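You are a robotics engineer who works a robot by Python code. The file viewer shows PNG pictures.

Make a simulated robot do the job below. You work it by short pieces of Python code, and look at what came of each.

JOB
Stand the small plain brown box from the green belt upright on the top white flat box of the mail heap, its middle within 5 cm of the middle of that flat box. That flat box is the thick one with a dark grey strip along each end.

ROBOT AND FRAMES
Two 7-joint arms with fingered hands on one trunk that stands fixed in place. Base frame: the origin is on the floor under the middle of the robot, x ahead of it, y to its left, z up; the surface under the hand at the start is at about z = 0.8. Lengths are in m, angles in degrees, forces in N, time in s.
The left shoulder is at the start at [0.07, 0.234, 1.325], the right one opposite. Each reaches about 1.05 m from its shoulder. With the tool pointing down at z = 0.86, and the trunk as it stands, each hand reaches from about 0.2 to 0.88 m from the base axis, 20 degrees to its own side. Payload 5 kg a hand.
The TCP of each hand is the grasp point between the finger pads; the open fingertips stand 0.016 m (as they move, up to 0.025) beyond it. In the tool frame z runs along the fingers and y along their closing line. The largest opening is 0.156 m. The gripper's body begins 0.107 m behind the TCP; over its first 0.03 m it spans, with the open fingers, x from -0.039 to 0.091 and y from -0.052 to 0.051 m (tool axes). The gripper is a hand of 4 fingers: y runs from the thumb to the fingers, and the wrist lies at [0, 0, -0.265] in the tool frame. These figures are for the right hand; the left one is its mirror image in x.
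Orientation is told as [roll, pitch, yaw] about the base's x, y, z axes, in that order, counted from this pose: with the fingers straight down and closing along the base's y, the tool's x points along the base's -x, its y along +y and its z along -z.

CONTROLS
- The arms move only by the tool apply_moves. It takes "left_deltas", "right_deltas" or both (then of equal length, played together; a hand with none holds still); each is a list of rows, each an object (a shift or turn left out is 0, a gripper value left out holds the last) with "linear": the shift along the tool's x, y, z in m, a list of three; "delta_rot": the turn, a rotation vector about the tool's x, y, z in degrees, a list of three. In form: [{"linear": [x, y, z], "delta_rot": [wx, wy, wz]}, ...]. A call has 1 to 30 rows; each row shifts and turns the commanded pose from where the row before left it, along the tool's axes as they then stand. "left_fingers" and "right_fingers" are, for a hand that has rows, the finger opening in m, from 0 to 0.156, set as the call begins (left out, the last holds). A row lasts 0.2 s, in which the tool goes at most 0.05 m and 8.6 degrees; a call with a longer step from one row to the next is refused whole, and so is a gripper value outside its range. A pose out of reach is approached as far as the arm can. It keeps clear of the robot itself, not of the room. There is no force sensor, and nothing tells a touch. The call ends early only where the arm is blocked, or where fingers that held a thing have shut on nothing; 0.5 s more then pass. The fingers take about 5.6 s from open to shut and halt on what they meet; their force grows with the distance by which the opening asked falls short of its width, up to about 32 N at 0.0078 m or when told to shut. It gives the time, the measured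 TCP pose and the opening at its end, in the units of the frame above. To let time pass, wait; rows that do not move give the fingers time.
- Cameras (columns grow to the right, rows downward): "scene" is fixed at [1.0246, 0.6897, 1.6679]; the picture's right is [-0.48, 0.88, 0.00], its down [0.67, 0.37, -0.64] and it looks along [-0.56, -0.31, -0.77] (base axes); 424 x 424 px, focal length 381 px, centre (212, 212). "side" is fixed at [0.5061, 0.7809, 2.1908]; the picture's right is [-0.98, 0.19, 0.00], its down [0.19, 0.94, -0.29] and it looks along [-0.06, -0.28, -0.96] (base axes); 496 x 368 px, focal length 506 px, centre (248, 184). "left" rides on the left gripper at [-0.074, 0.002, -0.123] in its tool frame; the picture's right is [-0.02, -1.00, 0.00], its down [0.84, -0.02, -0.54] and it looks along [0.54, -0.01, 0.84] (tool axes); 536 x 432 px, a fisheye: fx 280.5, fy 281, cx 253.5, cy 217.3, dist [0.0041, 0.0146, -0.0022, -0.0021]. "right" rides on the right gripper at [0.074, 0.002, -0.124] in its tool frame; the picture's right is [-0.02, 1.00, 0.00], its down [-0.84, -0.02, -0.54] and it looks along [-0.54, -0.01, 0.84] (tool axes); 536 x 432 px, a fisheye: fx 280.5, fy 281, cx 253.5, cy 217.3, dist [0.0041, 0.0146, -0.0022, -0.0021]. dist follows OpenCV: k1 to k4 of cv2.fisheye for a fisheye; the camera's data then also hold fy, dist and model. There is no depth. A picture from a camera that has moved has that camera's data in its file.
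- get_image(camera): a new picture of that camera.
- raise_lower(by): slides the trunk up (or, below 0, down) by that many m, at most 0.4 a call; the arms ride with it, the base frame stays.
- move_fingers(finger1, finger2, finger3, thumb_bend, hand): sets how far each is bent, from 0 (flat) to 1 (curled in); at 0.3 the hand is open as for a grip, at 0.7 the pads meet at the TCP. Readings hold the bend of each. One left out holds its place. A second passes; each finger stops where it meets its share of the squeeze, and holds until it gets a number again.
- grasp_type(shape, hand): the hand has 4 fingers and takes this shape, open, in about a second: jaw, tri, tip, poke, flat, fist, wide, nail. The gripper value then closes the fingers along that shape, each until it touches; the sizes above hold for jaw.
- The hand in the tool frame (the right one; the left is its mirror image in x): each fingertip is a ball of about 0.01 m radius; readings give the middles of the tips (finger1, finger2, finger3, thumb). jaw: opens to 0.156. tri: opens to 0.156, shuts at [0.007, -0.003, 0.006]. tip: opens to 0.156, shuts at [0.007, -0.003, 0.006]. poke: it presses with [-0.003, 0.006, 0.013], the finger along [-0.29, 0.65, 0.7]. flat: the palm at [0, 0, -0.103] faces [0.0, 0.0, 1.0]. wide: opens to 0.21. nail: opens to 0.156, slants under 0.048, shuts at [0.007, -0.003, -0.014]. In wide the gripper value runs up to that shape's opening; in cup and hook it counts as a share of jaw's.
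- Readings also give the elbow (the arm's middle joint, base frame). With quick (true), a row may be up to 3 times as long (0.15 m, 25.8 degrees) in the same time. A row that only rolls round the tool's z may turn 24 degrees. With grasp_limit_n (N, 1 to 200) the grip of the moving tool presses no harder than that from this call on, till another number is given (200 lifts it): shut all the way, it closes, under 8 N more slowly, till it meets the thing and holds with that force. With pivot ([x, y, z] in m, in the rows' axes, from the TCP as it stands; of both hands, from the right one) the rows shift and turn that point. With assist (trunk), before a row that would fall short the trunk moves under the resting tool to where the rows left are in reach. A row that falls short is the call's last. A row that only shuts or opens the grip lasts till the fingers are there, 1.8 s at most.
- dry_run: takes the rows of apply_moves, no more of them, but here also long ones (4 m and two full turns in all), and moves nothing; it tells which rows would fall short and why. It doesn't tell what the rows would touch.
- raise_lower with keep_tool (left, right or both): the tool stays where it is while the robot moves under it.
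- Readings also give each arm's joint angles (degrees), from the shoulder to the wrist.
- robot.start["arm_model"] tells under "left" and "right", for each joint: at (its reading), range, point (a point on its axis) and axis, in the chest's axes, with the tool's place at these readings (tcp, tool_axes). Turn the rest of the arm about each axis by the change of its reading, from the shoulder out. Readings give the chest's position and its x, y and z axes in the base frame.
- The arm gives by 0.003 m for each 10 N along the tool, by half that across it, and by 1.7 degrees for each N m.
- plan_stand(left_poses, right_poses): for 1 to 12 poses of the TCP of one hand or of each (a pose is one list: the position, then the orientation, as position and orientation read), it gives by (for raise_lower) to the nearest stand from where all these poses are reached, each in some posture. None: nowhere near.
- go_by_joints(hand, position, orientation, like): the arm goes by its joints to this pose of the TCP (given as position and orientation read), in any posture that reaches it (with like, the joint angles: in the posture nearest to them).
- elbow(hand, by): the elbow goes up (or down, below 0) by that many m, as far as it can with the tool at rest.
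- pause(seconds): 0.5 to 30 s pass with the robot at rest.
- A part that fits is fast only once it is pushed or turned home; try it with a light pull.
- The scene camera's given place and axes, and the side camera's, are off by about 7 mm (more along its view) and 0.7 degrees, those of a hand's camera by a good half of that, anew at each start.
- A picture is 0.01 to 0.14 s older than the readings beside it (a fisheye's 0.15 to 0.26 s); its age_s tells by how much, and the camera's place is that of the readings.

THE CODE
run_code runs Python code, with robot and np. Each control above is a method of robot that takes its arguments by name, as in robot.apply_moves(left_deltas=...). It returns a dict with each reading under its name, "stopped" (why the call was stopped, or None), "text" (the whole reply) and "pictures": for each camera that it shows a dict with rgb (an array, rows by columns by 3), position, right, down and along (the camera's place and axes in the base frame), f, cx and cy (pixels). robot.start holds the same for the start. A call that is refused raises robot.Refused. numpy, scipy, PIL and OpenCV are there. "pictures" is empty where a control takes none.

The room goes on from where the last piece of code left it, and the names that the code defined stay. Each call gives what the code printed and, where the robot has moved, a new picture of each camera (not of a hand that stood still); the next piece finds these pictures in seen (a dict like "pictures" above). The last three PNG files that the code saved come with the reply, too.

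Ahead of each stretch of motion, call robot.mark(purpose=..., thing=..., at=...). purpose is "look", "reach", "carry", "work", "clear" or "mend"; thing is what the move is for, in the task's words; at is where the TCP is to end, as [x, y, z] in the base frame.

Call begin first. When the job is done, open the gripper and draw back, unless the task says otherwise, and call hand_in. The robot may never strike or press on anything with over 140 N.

Request:
begin()

```text
The code runs in /workdir/runs/start0.
time_s: 0.0
left_position: [0.355, 0.4673, 1.1289]
left_orientation: [0.0, 0.0, 0.1]
left_grip_width: 0.1559
left_shape: jaw
left_bend: [0.3, 0.3, 0.3, 0.3]
left_fingertips: [[-0.0217, 0.0875, 0.0057], [0.0219, 0.0881, 0.0055], [0.0225, -0.088, 0.0064], [-0.0222, -0.0876, 0.0059]]
left_joint angles: [37.9, 133.3, -48.0, 125.1, -62.8, 71.1, -89.9]
left_elbow: [-0.051, 0.5075, 1.517]
right_position: [0.6227, 0.0398, 1.0624]
right_orientation: [0.1, 0.1, 0.0]
right_grip_width: 0.1558
right_shape: jaw
right_bend: [0.3, 0.3, 0.3, 0.3]
right_fingertips: [[0.0218, 0.087, 0.007], [-0.0222, 0.087, 0.0056], [-0.0223, -0.0867, 0.0058], [0.0222, -0.0867, 0.0062]]
right_joint angles: [74.8, 20.2, -73.4, 96.1, 76.7, -102.4, -17.6]
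right_elbow: [0.4001, -0.3261, 1.2448]
trunk travel left (down, up): [-0.711, 0.229]
chest position: [0.0011, -0.0001, 1.3243]
chest axes: [[1.0, -0.0002, -0.0001], [0.0002, 1.0, -0.0002], [0.0001, 0.0002, 1.0]]
at 0 s; pictures: scene, right, left, side
```

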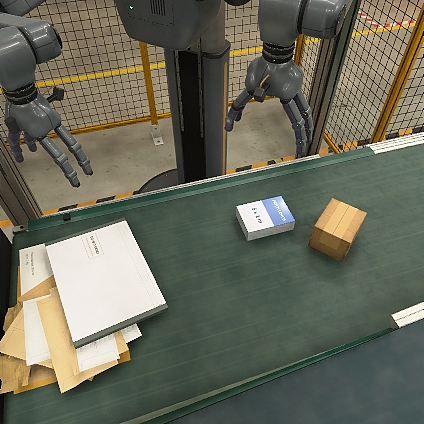

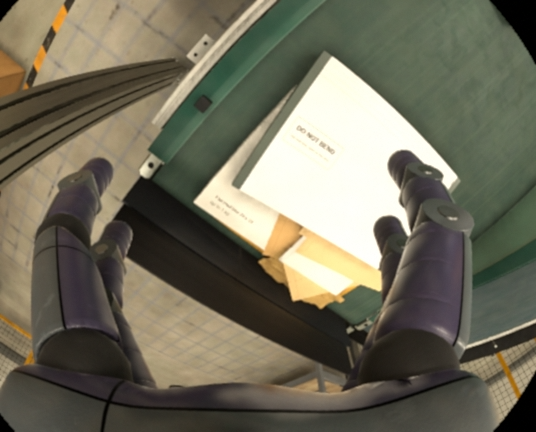

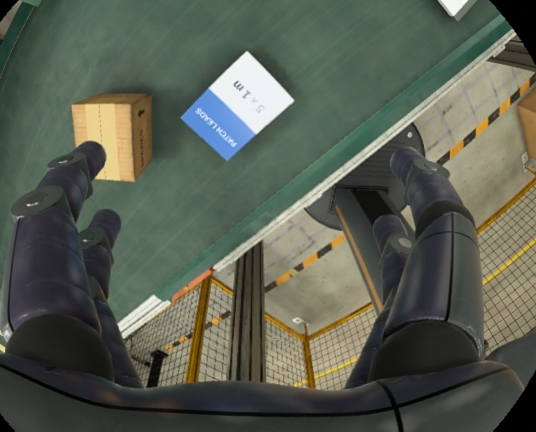

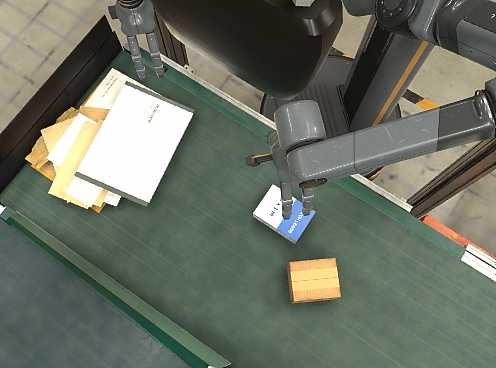

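```python
from PIL import Image
import cv2, json
P=robot.start['pictures']
for k,p in P.items():
    print(k,{a:(b if a!='rgb' else b.shape) for a,b in p.items()})
def crop(p,box,s,name):
    im=Image.fromarray(p['rgb']).crop(box)
    im=im.resize((im.width*s,im.height*s),Image.BICUBIC); im.save(name)
crop(P['scene'],(280,180,400,280),8,'a.png')
crop(P['side'],(260,230,370,330),8,'b.png')
crop(P['left'],(50,70,180,200),7,'c.png')
print(robot.start['arm_model'])
print(robot.start.keys())
```

```text
scene {'position': array([1.0246, 0.6897, 1.6679]), 'right': array([-0.4806,  0.8769,  0.    ]), 'down': array([ 0.6736,  0.3692, -0.6403]), 'along': array([-0.5615, -0.3077, -0.7681]), 'f': 381.3, 'cx': 212.0, 'cy': 212.0, 'age_s': 0.052, 'rgb': (424, 424, 3)}
right {'position': array([0.547 , 0.0386, 1.1866]), 'right': array([ 2.470e-02,  9.997e-01, -5.000e-04]), 'down': array([ 0.8382, -0.0204,  0.5451]), 'along': array([ 0.5449, -0.0139, -0.8384]), 'f': 280.5, 'cx': 253.5, 'cy': 217.3, 'fy': 281.0, 'dist': array([ 0.0041,  0.0146, -0.0022, -0.0021]), 'model': 'fisheye', 'age_s': 0.225, 'rgb': (432, 536, 3)}
left {'position': array([0.4275, 0.4672, 1.25  ]), 'right': array([ 2.320e-02, -9.997e-01, -1.000e-04]), 'down': array([-0.8382, -0.0195,  0.5449]), 'along': array([-0.5448, -0.0125, -0.8385]), 'f': 280.5, 'cx': 253.5, 'cy': 217.3, 'fy': 281.0, 'dist': array([ 0.0041,  0.0146, -0.0022, -0.0021]), 'model': 'fisheye', 'age_s': 0.251, 'rgb': (432, 536, 3)}
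side {'position': array([0.5061, 0.7809, 2.1908]), 'right': array([-0.9808,  0.1949,  0.    ]), 'down': array([ 0.1866,  0.9391, -0.2885]), 'along': array([-0.0562, -0.283 , -0.9575]), 'f': 505.5, 'cx': 248.0, 'cy': 184.0, 'age_s': 0.05, 'rgb': (368, 496, 3)}
{'left': {'at': [37.94, 133.27, -48.05, 125.13, -62.77, 71.08, -89.88], 'range': [[-66.0, 170.0], [-23.0, 147.0], [-147.0, 147.0], [2.0, 144.0], [-164.0, 164.0], [-115.0, 115.0], [-172.0, 172.0]], 'point': [[0.0698, 0.1567, 0.0001], [0.0698, 0.2333, 0.0001], [0.0254, 0.3101, 0.0571], [-0.05, 0.5059, 0.1896], [0.0828, 0.5348, 0.16], [0.3545, 0.4664, 0.0668], [0.3545, 0.4664, 0.0118]], 'axis': [[0.0, -1.0, -0.0002], [0.7886, -0.0001, 0.6149], [0.4215, -0.728, -0.5407], [-0.2872, 0.4584, -0.8411], [-0.946, 0.0021, 0.3241], [0.0023, 1.0, 0.0003], [-0.0001, -0.0003, 1.0]], 'slides': [False, False, False, False, False, False, False], 'tcp': [0.3546, 0.4664, -0.1978], 'tool_axes': [[-1.0, 0.0002, -0.0001], [0.0002, 1.0, 0.0003], [0.0001, 0.0003, -1.0]]}, 'right': {'at': [74.82, 20.21, -73.37, 96.07, 76.73, -102.4, -17.65], 'range': [[-66.0, 170.0], [-23.0, 147.0], [-147.0, 147.0], [2.0, 144.0], [-164.0, 164.0], [-115.0, 115.0], [-172.0, 172.0]], 'point': [[0.0698, -0.1572, 0.0001], [0.0698, -0.2338, 0.0], [0.1653, -0.2703, -0.0259], [0.4011, -0.3257, -0.0801], [0.4721, -0.208, -0.0584], [0.6219, 0.0388, 0.0033], [0.6219, 0.0388, -0.0517]], 'axis': [[0.0, -1.0, -0.0002], [-0.2617, 0.0002, -0.9651], [0.9057, -0.3454, -0.2457], [0.1554, -0.2687, 0.9506], [0.2965, 0.9306, 0.2146], [0.9528, -0.3035, 0.0], [-0.0001, -0.0002, -1.0]], 'slides': [False, False, False, False, False, False, False], 'tcp': [0.6219, 0.0388, -0.2613], 'tool_axes': [[-1.0, 0.0004, 0.0001], [0.0004, 1.0, -0.0002], [-0.0001, -0.0002, -1.0]]}}
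dict_keys(['stopped', 'text', 'time_s', 'left_position', 'left_orientation', 'left_grip_width', 'left_shape', 'left_bend', 'left_fingertips', 'left_joint angles', 'left_elbow', 'right_position', 'right_orientation', 'right_grip_width', 'right_shape', 'right_bend', 'right_fingertips', 'right_joint angles', 'right_elbow', 'trunk travel left (down, up)', 'chest position', 'chest axes', 'pictures', 'arm_model'])
at 0 s; pictures: a.png, b.png, c.png
```

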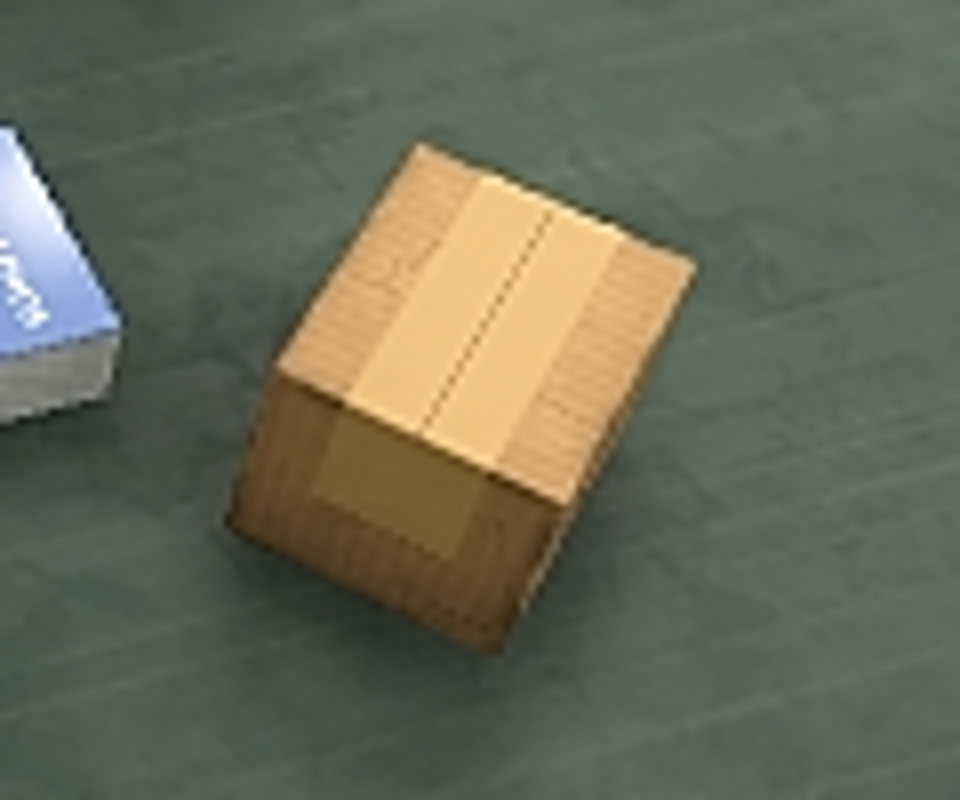

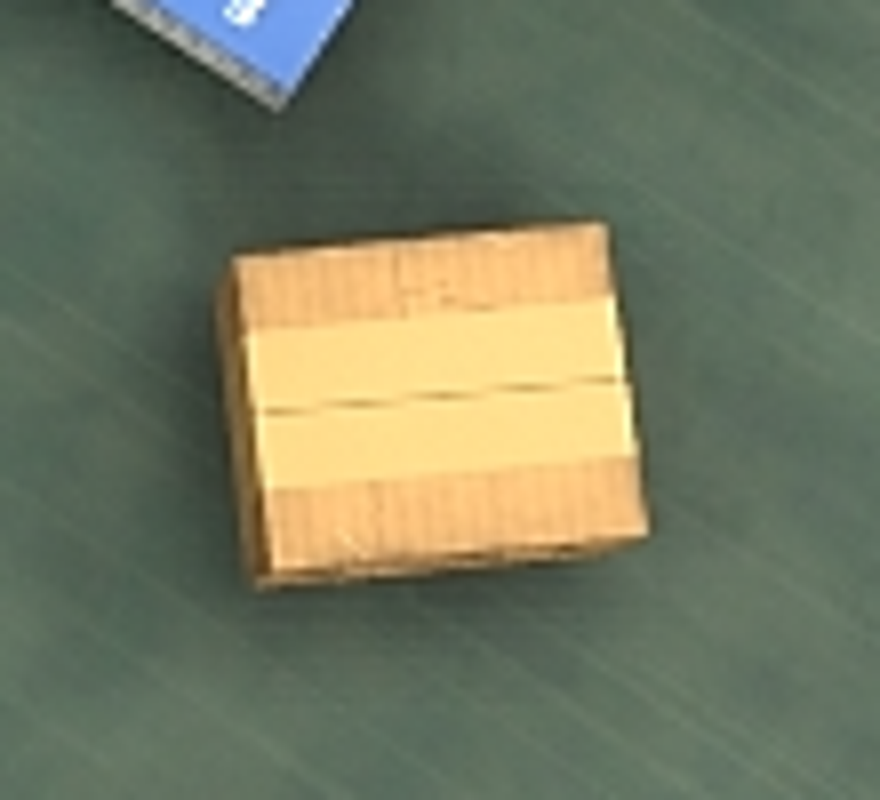

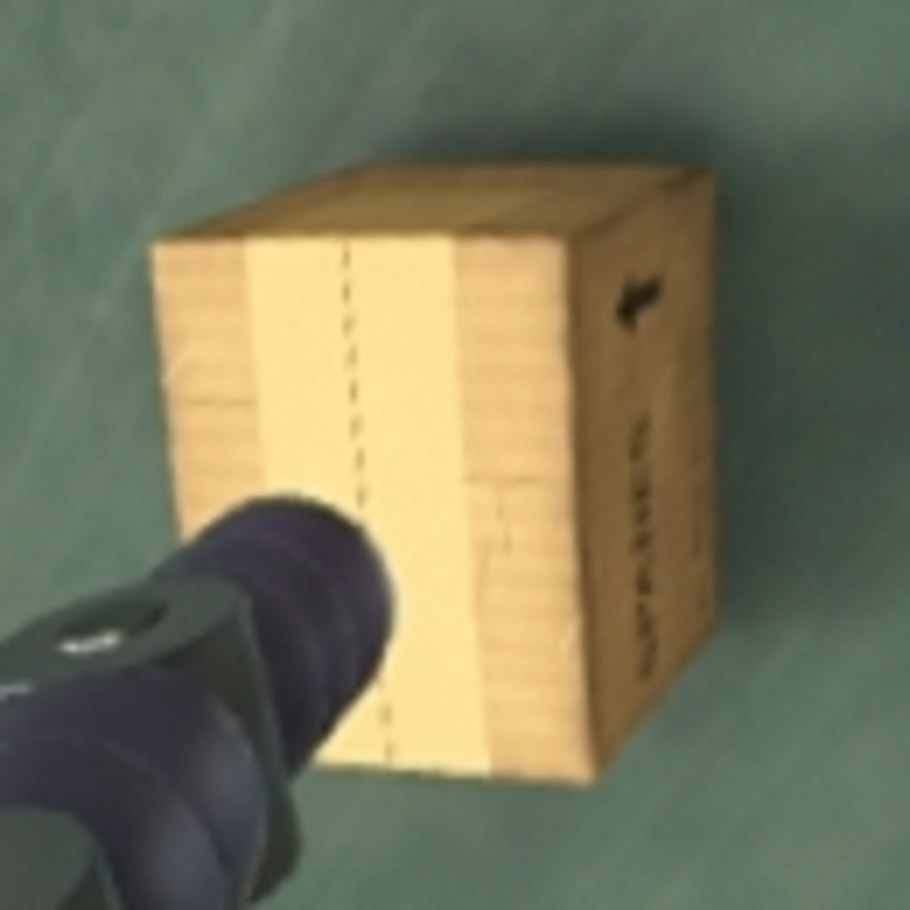

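```python
def ray(p,u,v):
    if p.get('model')=='fisheye':
        K=np.array([[p['f'],0,p['cx']],[0,p['fy'],p['cy']],[0,0,1.]])
        x,y=cv2.fisheye.undistortPoints(np.array([[[u,v]]],float),K,np.array(p['dist'],float))[0,0]
    else:
        x=(u-p['cx'])/p['f'];y=(v-p['cy'])/p['f']
    d=x*p['right']+y*p['down']+p['along']
    return np.array(p['position']),d/np.linalg.norm(d)
def proj(p,X):
    X=np.array(X,float)-p['position']
    x,y,z=X@p['right'],X@p['down'],X@p['along']
    if p.get('model')=='fisheye':
        r=np.hypot(x,y);th=np.arctan2(r,z);k=p['dist']
        td=th*(1+k[0]*th**2+k[1]*th**4+k[2]*th**6+k[3]*th**8)
        return np.array([p['cx']+p['f']*td*x/r,p['cy']+p['fy']*td*y/r])
    return np.array([p['cx']+p['f']*x/z,p['cy']+p['f']*y/z])
def tri(rays):
    A=np.zeros((3,3));b=np.zeros(3)
    for o,d in rays:
        M=np.eye(3)-np.outer(d,d);A+=M;b+=M@o
    X=np.linalg.solve(A,b)
    return X,[round(float(np.linalg.norm(np.cross(X-o,d))),4) for o,d in rays]
def onz(p,u,v,z):
    o,d=ray(p,u,v);return o+d*(z-o[2])/d[2]
def c(box,s,x,y): return (box[0]+x/s-0.5,box[1]+y/s-0.5)
np.set_printoptions(precision=4,suppress=True)
sc=lambda x,y:c((280,180),8,x,y); sd=lambda x,y:c((260,230),8,x,y); lf=lambda x,y:c((50,70),7,x,y)
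obs={'A(+x,-y)':dict(scene=sc(276,366),side=sd(234,259),left=lf(567,240)),
'B(+x,+y)':dict(scene=sc(566,505),side=sd(275,572),left=lf(151,243)),
'C(-x,+y)':dict(scene=sc(698,264),side=sd(648,534)),
'D(-x,-y)':dict(scene=sc(419,144),side=sd(605,223),left=lf(595,784)),
'Ab':dict(scene=sc(225,525),left=lf(714,168)),
'Bb':dict(scene=sc(497,658),left=lf(365,165),side=sd(255,588)),
}
for k,o in obs.items():
    print(k,*tri([ray(P[n],*uv) for n,uv in o.items()]))
crop(P['scene'],(0,205,190,405),5,'a.png')
crop(P['side'],(10,55,210,225),5,'b.png')
crop(P['right'],(180,35,480,325),4,'c.png')
```

```text
A(+x,-y) [0.3703 0.6271 0.8946] [0.0039, 0.0051, 0.0015]
B(+x,+y) [0.3796 0.7241 0.8944] [0.0035, 0.0047, 0.0018]
C(-x,+y) [0.2593 0.7352 0.8898] [0.0038, 0.0038]
D(-x,-y) [0.2522 0.639  0.892 ] [0.0031, 0.0061, 0.0032]
Ab [0.3707 0.6308 0.8034] [0.0005, 0.0005]
Bb [0.3782 0.7239 0.8032] [0.005, 0.0029, 0.0049]
at 0 s; pictures: a.png, b.png, c.png
```

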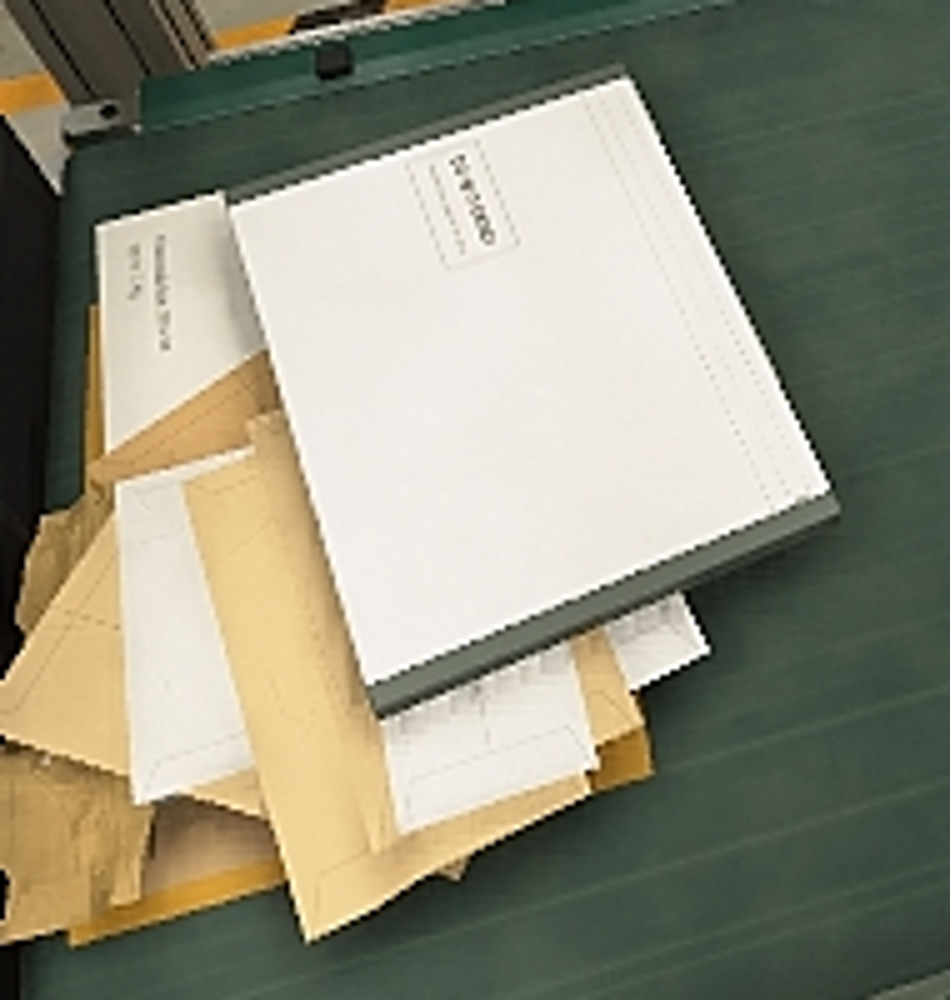

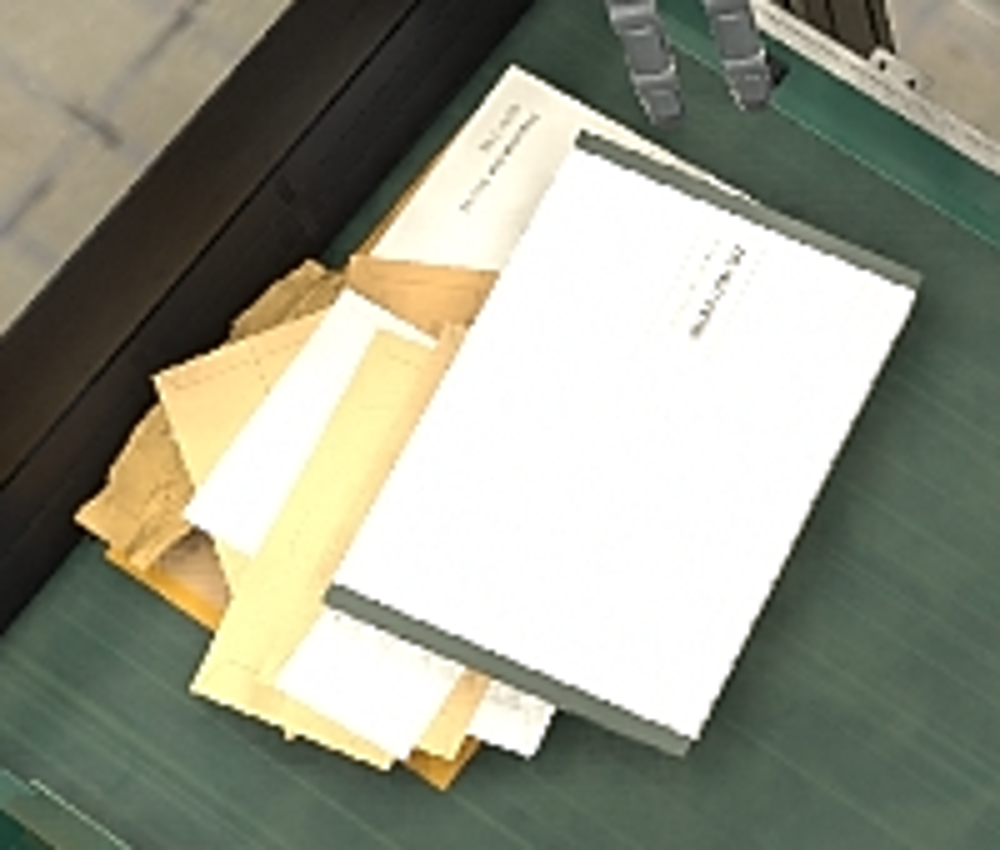

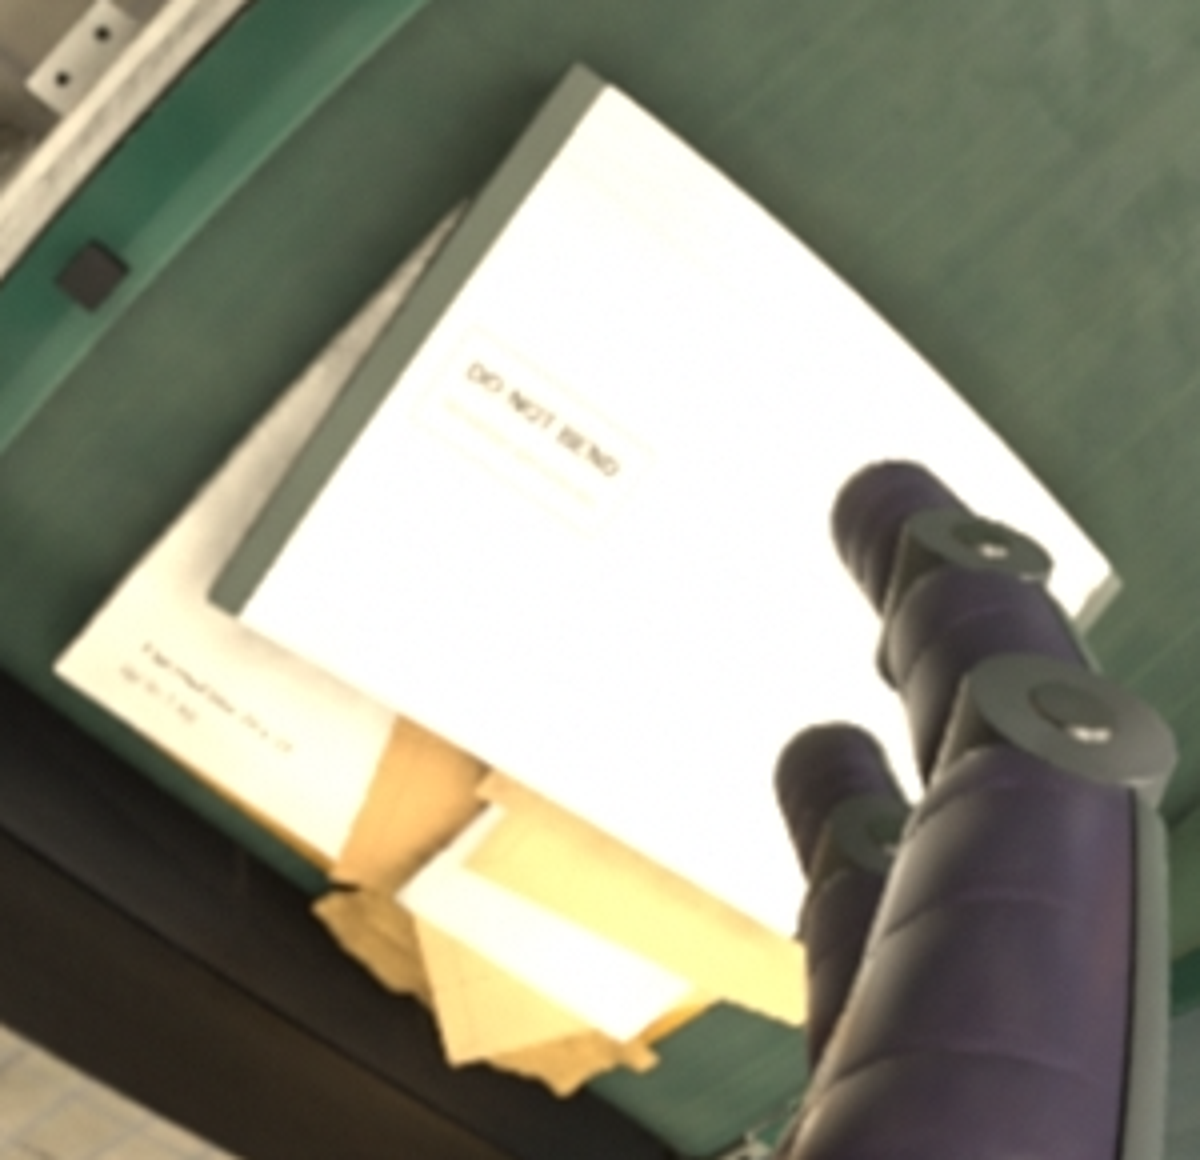

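```python
sc2=lambda x,y:c((0,205),5,x,y); sd2=lambda x,y:c((10,55),5,x,y); rt=lambda x,y:c((180,35),4,x,y)
obs2={'W1':dict(scene=sc2(229,209),side=sd2(575,149),right=rt(240,618)),
'W2':dict(scene=sc2(630,79),side=sd2(917,293),right=rt(610,85)),
'W3':dict(scene=sc2(831,489),side=sd2(697,742),right=rt(1112,570)),
'W4':dict(scene=sc2(368,686),side=sd2(334,584)),
'G1':dict(scene=sc2(224,192),side=sd2(583,131),right=rt(208,597)),
'G2':dict(scene=sc2(622,64),side=sd2(925,273),right=rt(580,62)),
'G3':dict(scene=sc2(841,510),side=sd2(688,758),right=rt(1123,582)),
'G4':dict(scene=sc2(376,712),side=sd2(325,601)),
'env':dict(scene=sc2(96,226),side=sd2(513,65),right=rt(54,668)),
}
W={}
for k,o in obs2.items():
    W[k],e=tri([ray(P[n],*uv) for n,uv in o.items()]);print(k,W[k],e, tri([ray(P[n],*o[n]) for n in ('scene','side')]))
print(np.mean([W[k] for k in ('W1','W2','W3','W4')],0))
Image.fromarray(P['scene']['rgb']).resize((1272,1272),Image.BICUBIC).save('a.png')
Image.fromarray(P['side']['rgb']).resize((1488,1104),Image.BICUBIC).save('b.png')
Image.fromarray(P['left']['rgb']).resize((1340,1080),Image.BICUBIC).save('c.png')
```

```text
W1 [0.7281 0.0123 0.8306] [0.008, 0.0092, 0.0023] (array([0.7264, 0.0027, 0.8174]), [0.0078, 0.0078])
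W2 [0.5444 0.1368 0.815 ] [0.0077, 0.0091, 0.0021] (array([0.5412, 0.1302, 0.8044]), [0.0078, 0.0078])
W3 [0.7089 0.3824 0.8218] [0.0065, 0.0058, 0.002] (array([0.7077, 0.3821, 0.8198]), [0.006, 0.006])
W4 [0.8926 0.2561 0.8324] [0.0078, 0.0078] (array([0.8926, 0.2561, 0.8324]), [0.0078, 0.0078])
G1 [0.721  0.0009 0.8292] [0.0079, 0.0094, 0.0021] (array([ 0.7198, -0.0074,  0.8185]), [0.0082, 0.0082])
G2 [0.5376 0.1261 0.8159] [0.0081, 0.0098, 0.0024] (array([0.5342, 0.1186, 0.8041]), [0.0083, 0.0083])
G3 [0.7151 0.3915 0.8211] [0.0072, 0.0068, 0.0014] (array([0.7141, 0.3908, 0.8184]), [0.007, 0.007])
G4 [0.8993 0.2647 0.829 ] [0.0086, 0.0086] (array([0.8993, 0.2647, 0.829 ]), [0.0086, 0.0086])
env [ 0.7621 -0.066   0.8034] [0.0087, 0.0106, 0.0028] (array([ 0.7608, -0.0779,  0.7887]), [0.0088, 0.0088])
[0.7185 0.1969 0.8249]
at 0 s; pictures: a.png, b.png, c.png
```

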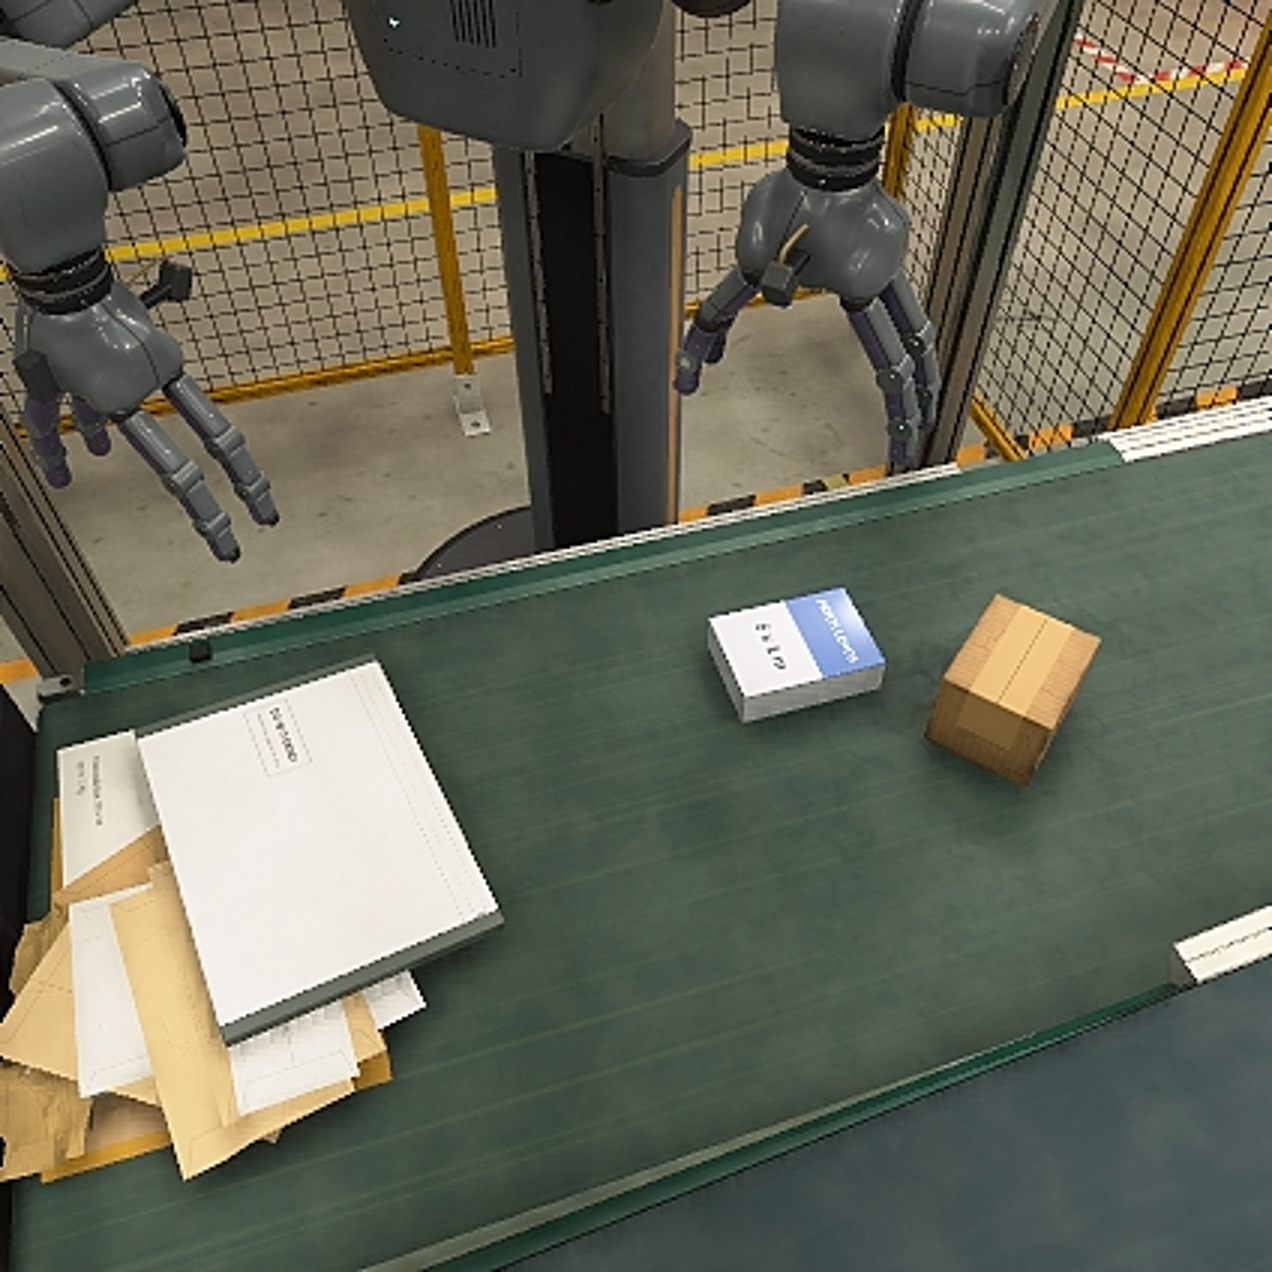

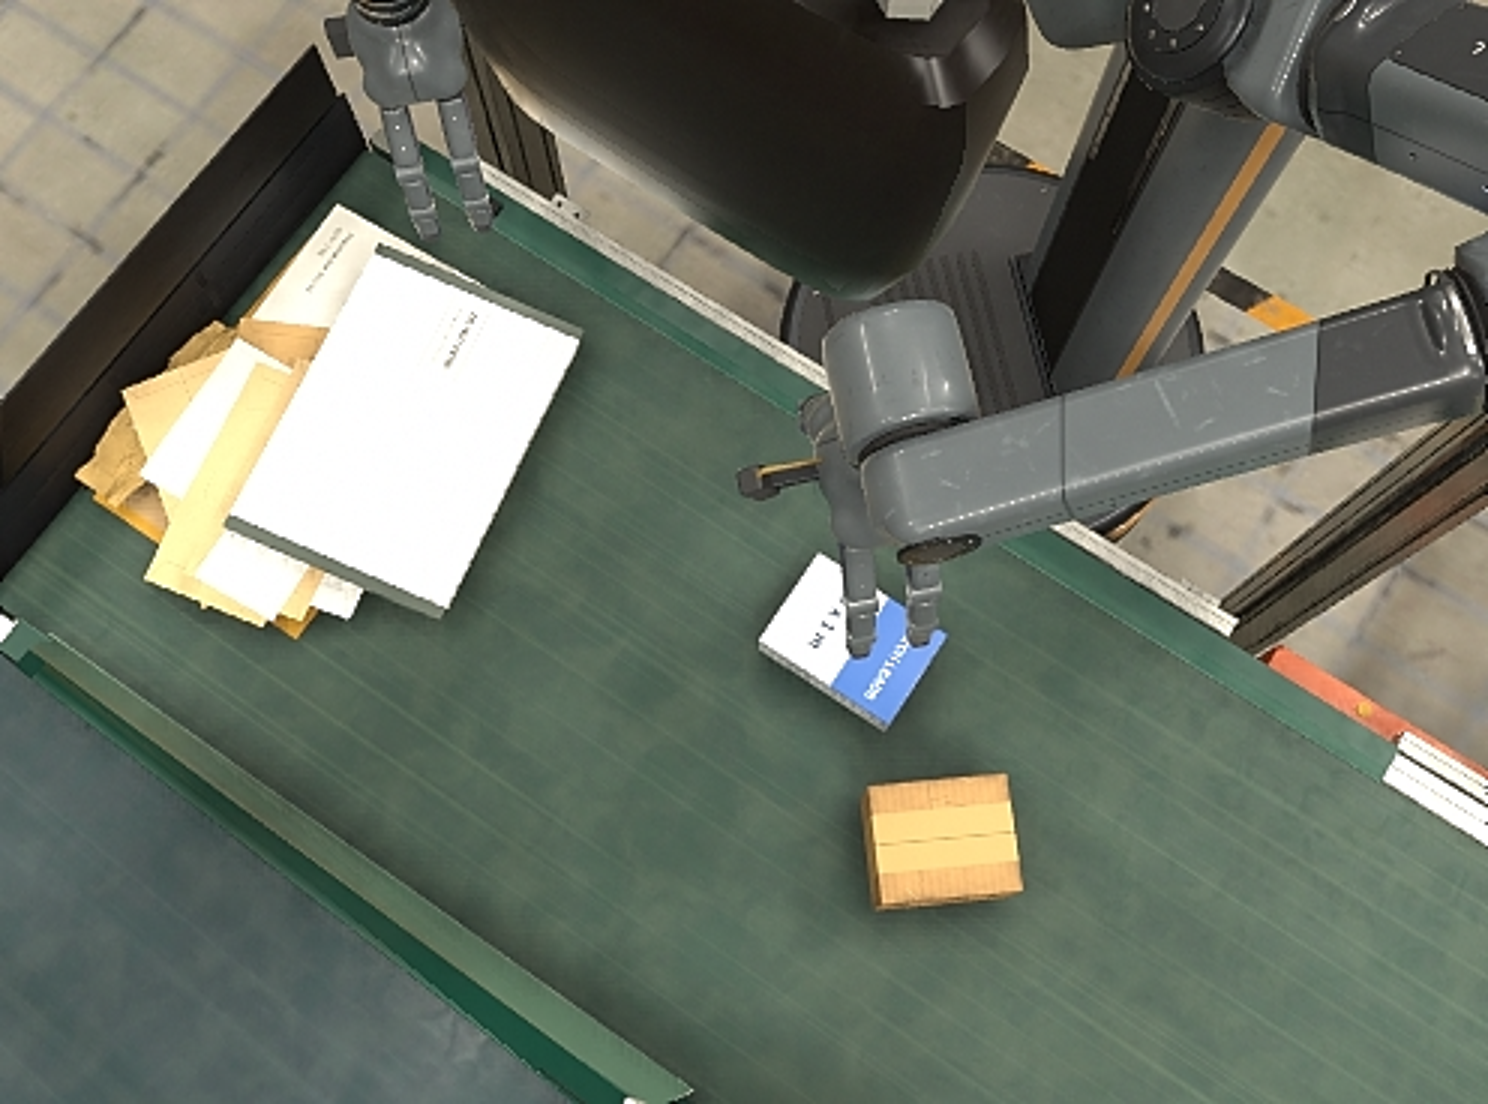

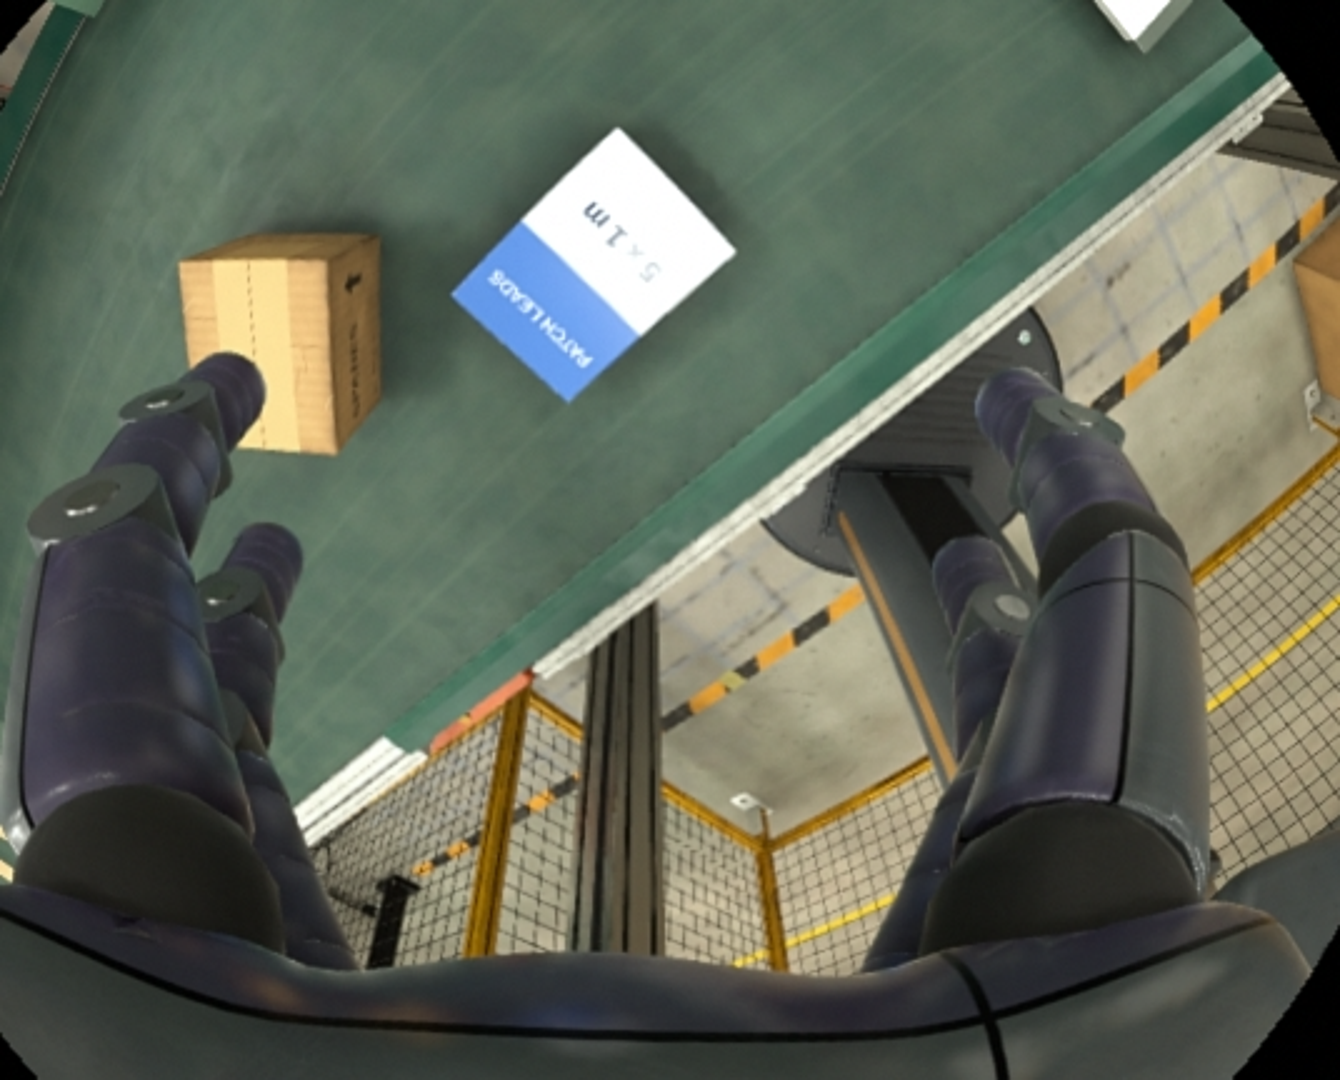

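```python
# left post: vertical plane from each camera
def vline(p,uvs):
    out=[]
    for u,v in uvs:
        o,d=ray(p,u,v); out.append((o,d))
    return out
def xy_int(r1,r2):
    (o1,d1),(o2,d2)=r1,r2
    t=np.linalg.solve(np.array([d1[:2],-d2[:2]]).T,(o2-o1)[:2])
    return o1+t[0]*d1,o2+t[1]*d2
rs=ray(P['scene'],1035/3,60/3); rs0=ray(P['scene'],935/3,440/3)
rl=ray(P['left'],618/2.5,945/2.5); rl0=ray(P['left'],627/2.5,640/2.5)
rd=ray(P['side'],1470/3,470/3); rd0=ray(P['side'],1260/3,625/3)
print(xy_int(rs,rl)); print(xy_int(rd,rl)); print(xy_int(rs,rd));print(xy_int(rd0,rl0));print(xy_int(rs0,rl0))
crop(P['scene'],(260,0,424,170),6,'a.png')
crop(P['side'],(356,60,496,250),6,'b.png')
Image.fromarray(P['right']['rgb']).resize((1340,1080),Image.BICUBIC).save('c.png')
r=robot.dry_run(left_deltas=[{'linear':[0.04,0.214,0.1]},{'linear':[0,0,0.17]}])
print(r)
```

```text
(array([-0.2409,  0.4673,  1.14  ]), array([-0.2409,  0.4673,  0.9483]))
(array([-0.1927,  0.4673,  0.9625]), array([-0.1927,  0.4673,  0.97  ]))
(array([-0.1616,  0.4812,  1.173 ]), array([-0.1616,  0.4812,  1.0171]))
(array([-0.2025,  0.4619,  0.384 ]), array([-0.2025,  0.4619,  0.523 ]))
(array([-0.268 ,  0.4614,  0.6075]), array([-0.268 ,  0.4614,  0.4475]))
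{'stopped': None, 'text': 'every row is in reach\nleft fingertips at the last pose, as now bent (base frame): [[0.337, 0.769, 0.851], [0.293, 0.769, 0.851], [0.293, 0.593, 0.851], [0.337, 0.593, 0.851]]', 'every row is in reach': '', 'left fingertips at the last pose, as now bent (base frame)': [[0.337, 0.769, 0.851], [0.293, 0.769, 0.851], [0.293, 0.593, 0.851], [0.337, 0.593, 0.851]], 'pictures': {}}
at 0 s; pictures: scene, side, a.png, b.png, c.png
```

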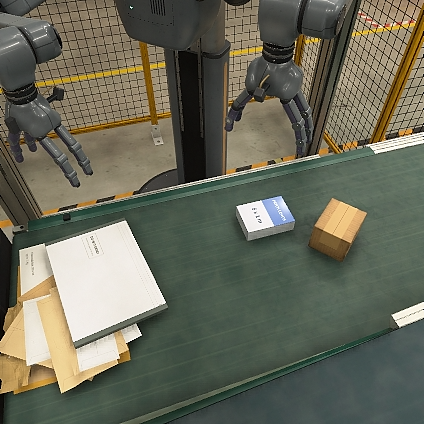

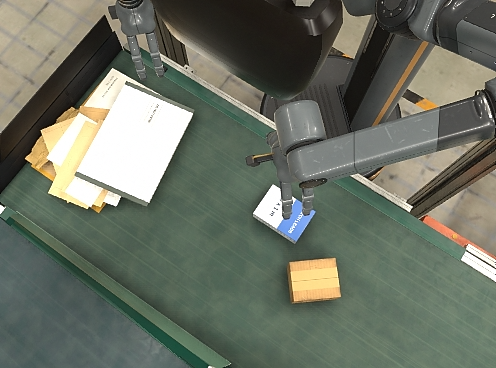

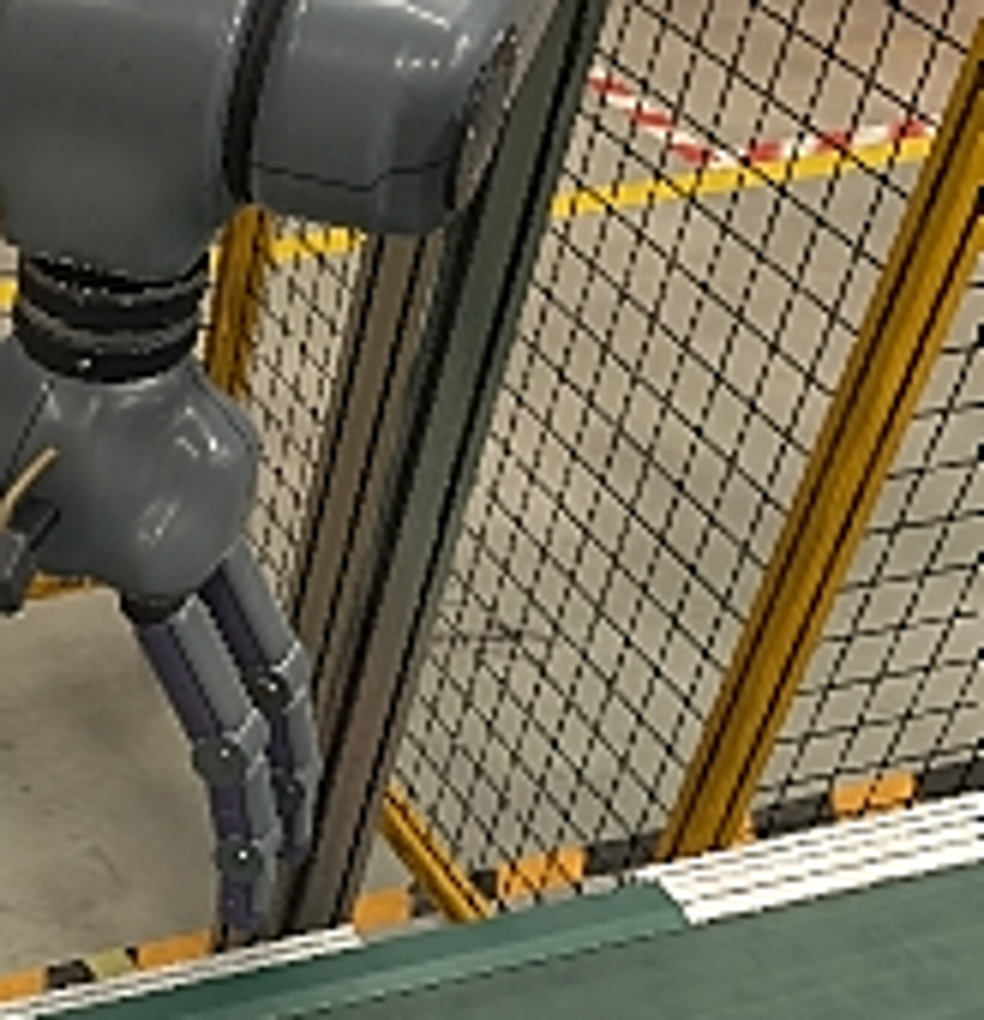

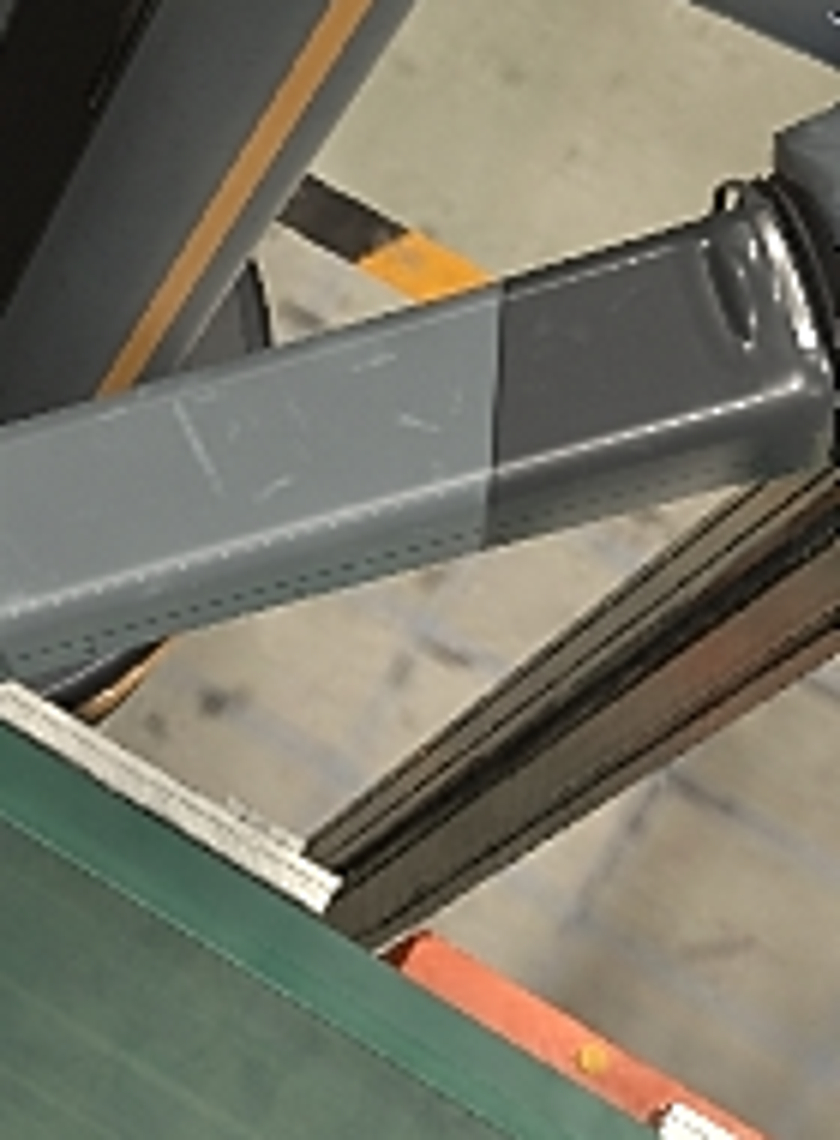

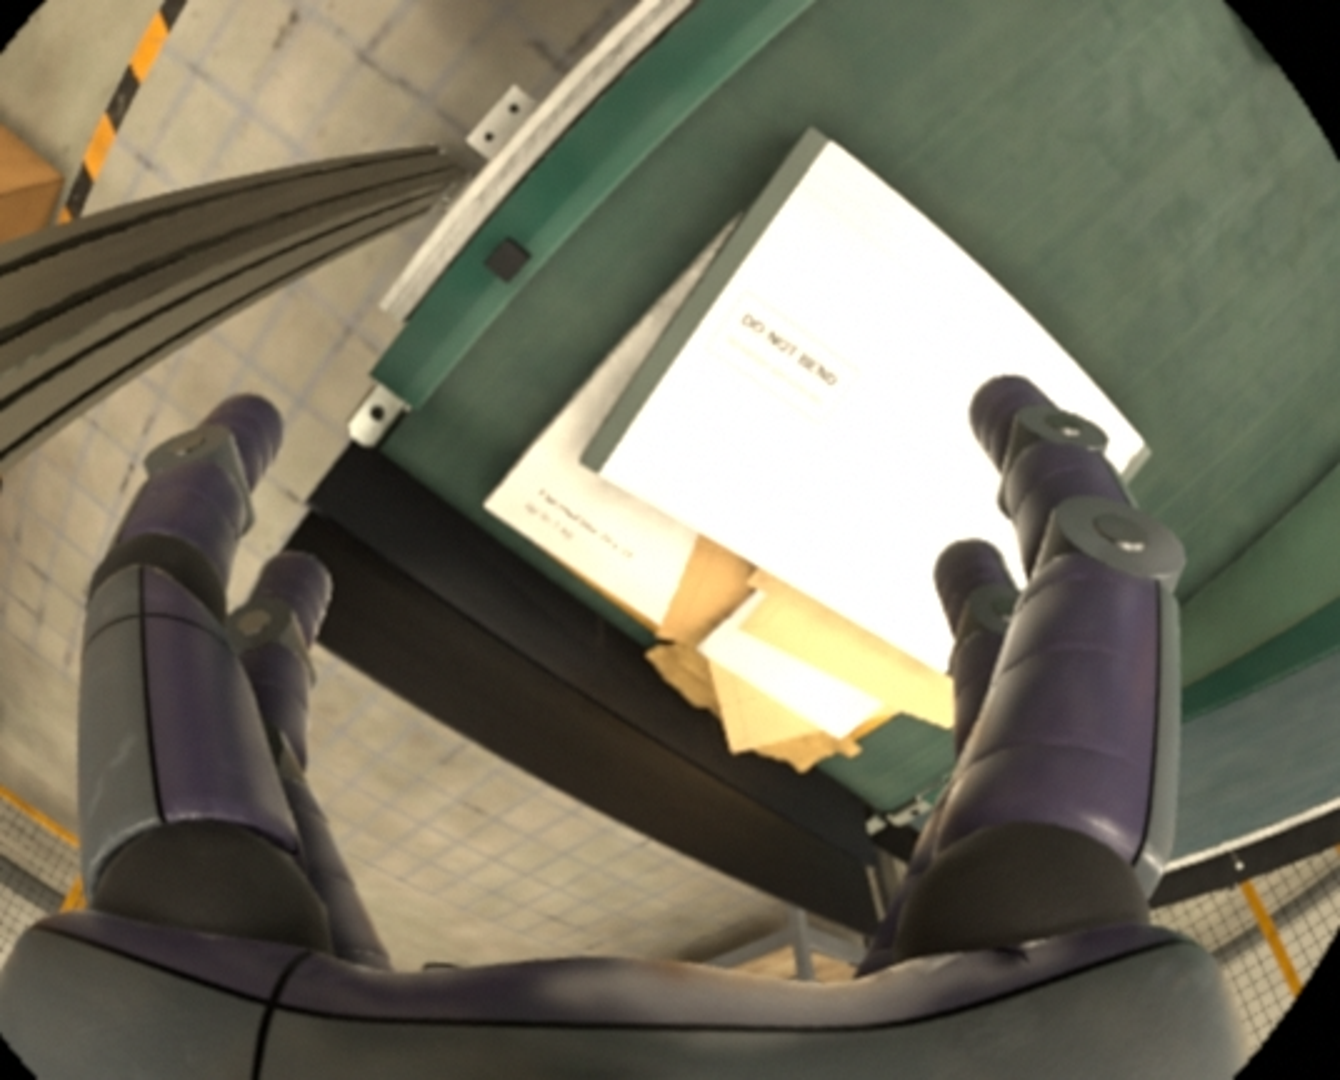

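```python
for uv in [(440,148),(468,172),(440,205)]:
    print(onz(P['right'],uv[0]/2.5,uv[1]/2.5,0))
# post edges from right cam
for uv in [(0,245),(0,475),(200,182),(200,335)]:
    o,d=ray(P['right'],uv[0]/2.5,uv[1]/2.5); print(uv,np.degrees(np.arctan2(d[1],d[0])), o+d*(-0.3-o[1])/d[1])
for uv in [(135,645),(45,660),(15,420),(0,560)]:
    o,d=ray(P['scene'],uv[0]/3,uv[1]/3); print('scene',uv, o+d*(0.52-o[0])/d[0])
for uv in [(555,165),(465,50),(490,160)]:
    o,d=ray(P['side'],uv[0]/3,uv[1]/3); print('side',uv, o+d*(-0.3-o[1])/d[1])
lf2=lambda x,y:c((0,0),2.5,x,y); s3=lambda x,y:c((0,0),3,x,y)
obs3={'L1':dict(scene=s3(885,662),side=s3(888,725),left=lf2(452,295)),
'L2':dict(scene=s3(845,588),side=s3(946,636),left=lf2(570,403)),
'L3':dict(scene=s3(708,617),side=s3(822,553),left=lf2(737,252)),
'L4':dict(scene=s3(743,694),side=s3(758,641),left=lf2(617,127))}
for k,o in obs3.items():
    print(k,*tri([ray(P[n],*uv) for n,uv in o.items()]))
obs2['W2']['left']=lf2(1130,40); obs2['G2']['left']=lf2(1145,53)
print(proj(P['left'],W['W2'])*2.5,proj(P['left'],W['G2'])*2.5)
crop(P['left'],(420,0,500,50),12,'a.png')
crop(P['scene'],(0,100,110,200),9,'b.png')
crop(P['scene'],(215,80,325,180),9,'c.png')
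for h in ('left','right'):
    p0=np.array(robot.start[h+'_position'])
    for t in robot.start[h+'_fingertips']:
        X=p0+np.array(t)*[-1,1,-1]
        print(h,X,proj(P['scene'],X),proj(P['side'],X),proj(P[h],X))
```

```text
[ 0.5418 -0.2786  0.    ]
[ 0.5879 -0.2346  0.    ]
[ 0.6392 -0.2874  0.    ]
(0, 245) -91.08278642704195 [ 0.5406 -0.3     0.892 ]
(0, 475) -72.35774114129647 [ 0.6547 -0.3     0.9421]
(200, 182) -91.77384139239516 [ 0.5365 -0.3     0.6737]
(200, 335) -72.56940426311687 [ 0.6533 -0.3     0.7153]
scene (135, 645) [ 0.52   -0.3158  0.5394]
scene (45, 660) [ 0.52   -0.5808  0.3492]
scene (15, 420) [ 0.52   -0.317   0.9045]
scene (0, 560) [ 0.52   -0.5304  0.588 ]
side (555, 165) [ 0.5425 -0.3     0.444 ]
side (465, 50) [ 0.6133 -0.3     0.7112]
side (490, 160) [ 0.6219 -0.3     0.4817]
L1 [0.3358 0.5708 0.8441] [0.0035, 0.006, 0.0029]
L2 [0.2643 0.5015 0.8397] [0.0041, 0.0069, 0.0029]
L3 [0.3602 0.4013 0.8364] [0.0023, 0.0078, 0.0056]
L4 [0.4338 0.4732 0.8462] [0.0027, 0.006, 0.0039]
[1136.3687   46.5693] [1147.9487   60.1729]
left [0.3767 0.5548 1.1232] [301.3833 148.3678] [286.2995 217.0653] [ 89.5728 165.075 ]
left [0.3331 0.5554 1.1234] [308.4985 137.0135] [306.0113 213.4817] [106.4107 231.035 ]
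left [0.3325 0.3793 1.1225] [237.5173 114.2188] [288.5681 139.3146] [391.6341 236.4678]
left [0.3772 0.3797 1.123 ] [229.0788 124.3749] [269.3268 142.9838] [412.1979 170.6395]
right [0.6009 0.1268 1.0554] [ 86.5786 168.2965] [160.0356  76.6648] [413.7494 166.87  ]
right [0.6449 0.1268 1.0568] [ 73.3783 179.786 ] [142.4993  79.465 ] [397.5571 232.4332]
right [ 0.645  -0.0469  1.0566] [ 17.6515 154.874 ] [133.3888  20.5973] [121.8205 238.0035]
right [ 0.6005 -0.0469  1.0562] [ 31.6362 144.2956] [150.4136  17.8087] [102.2659 173.1699]
at 0 s; pictures: a.png, b.png, c.png
```

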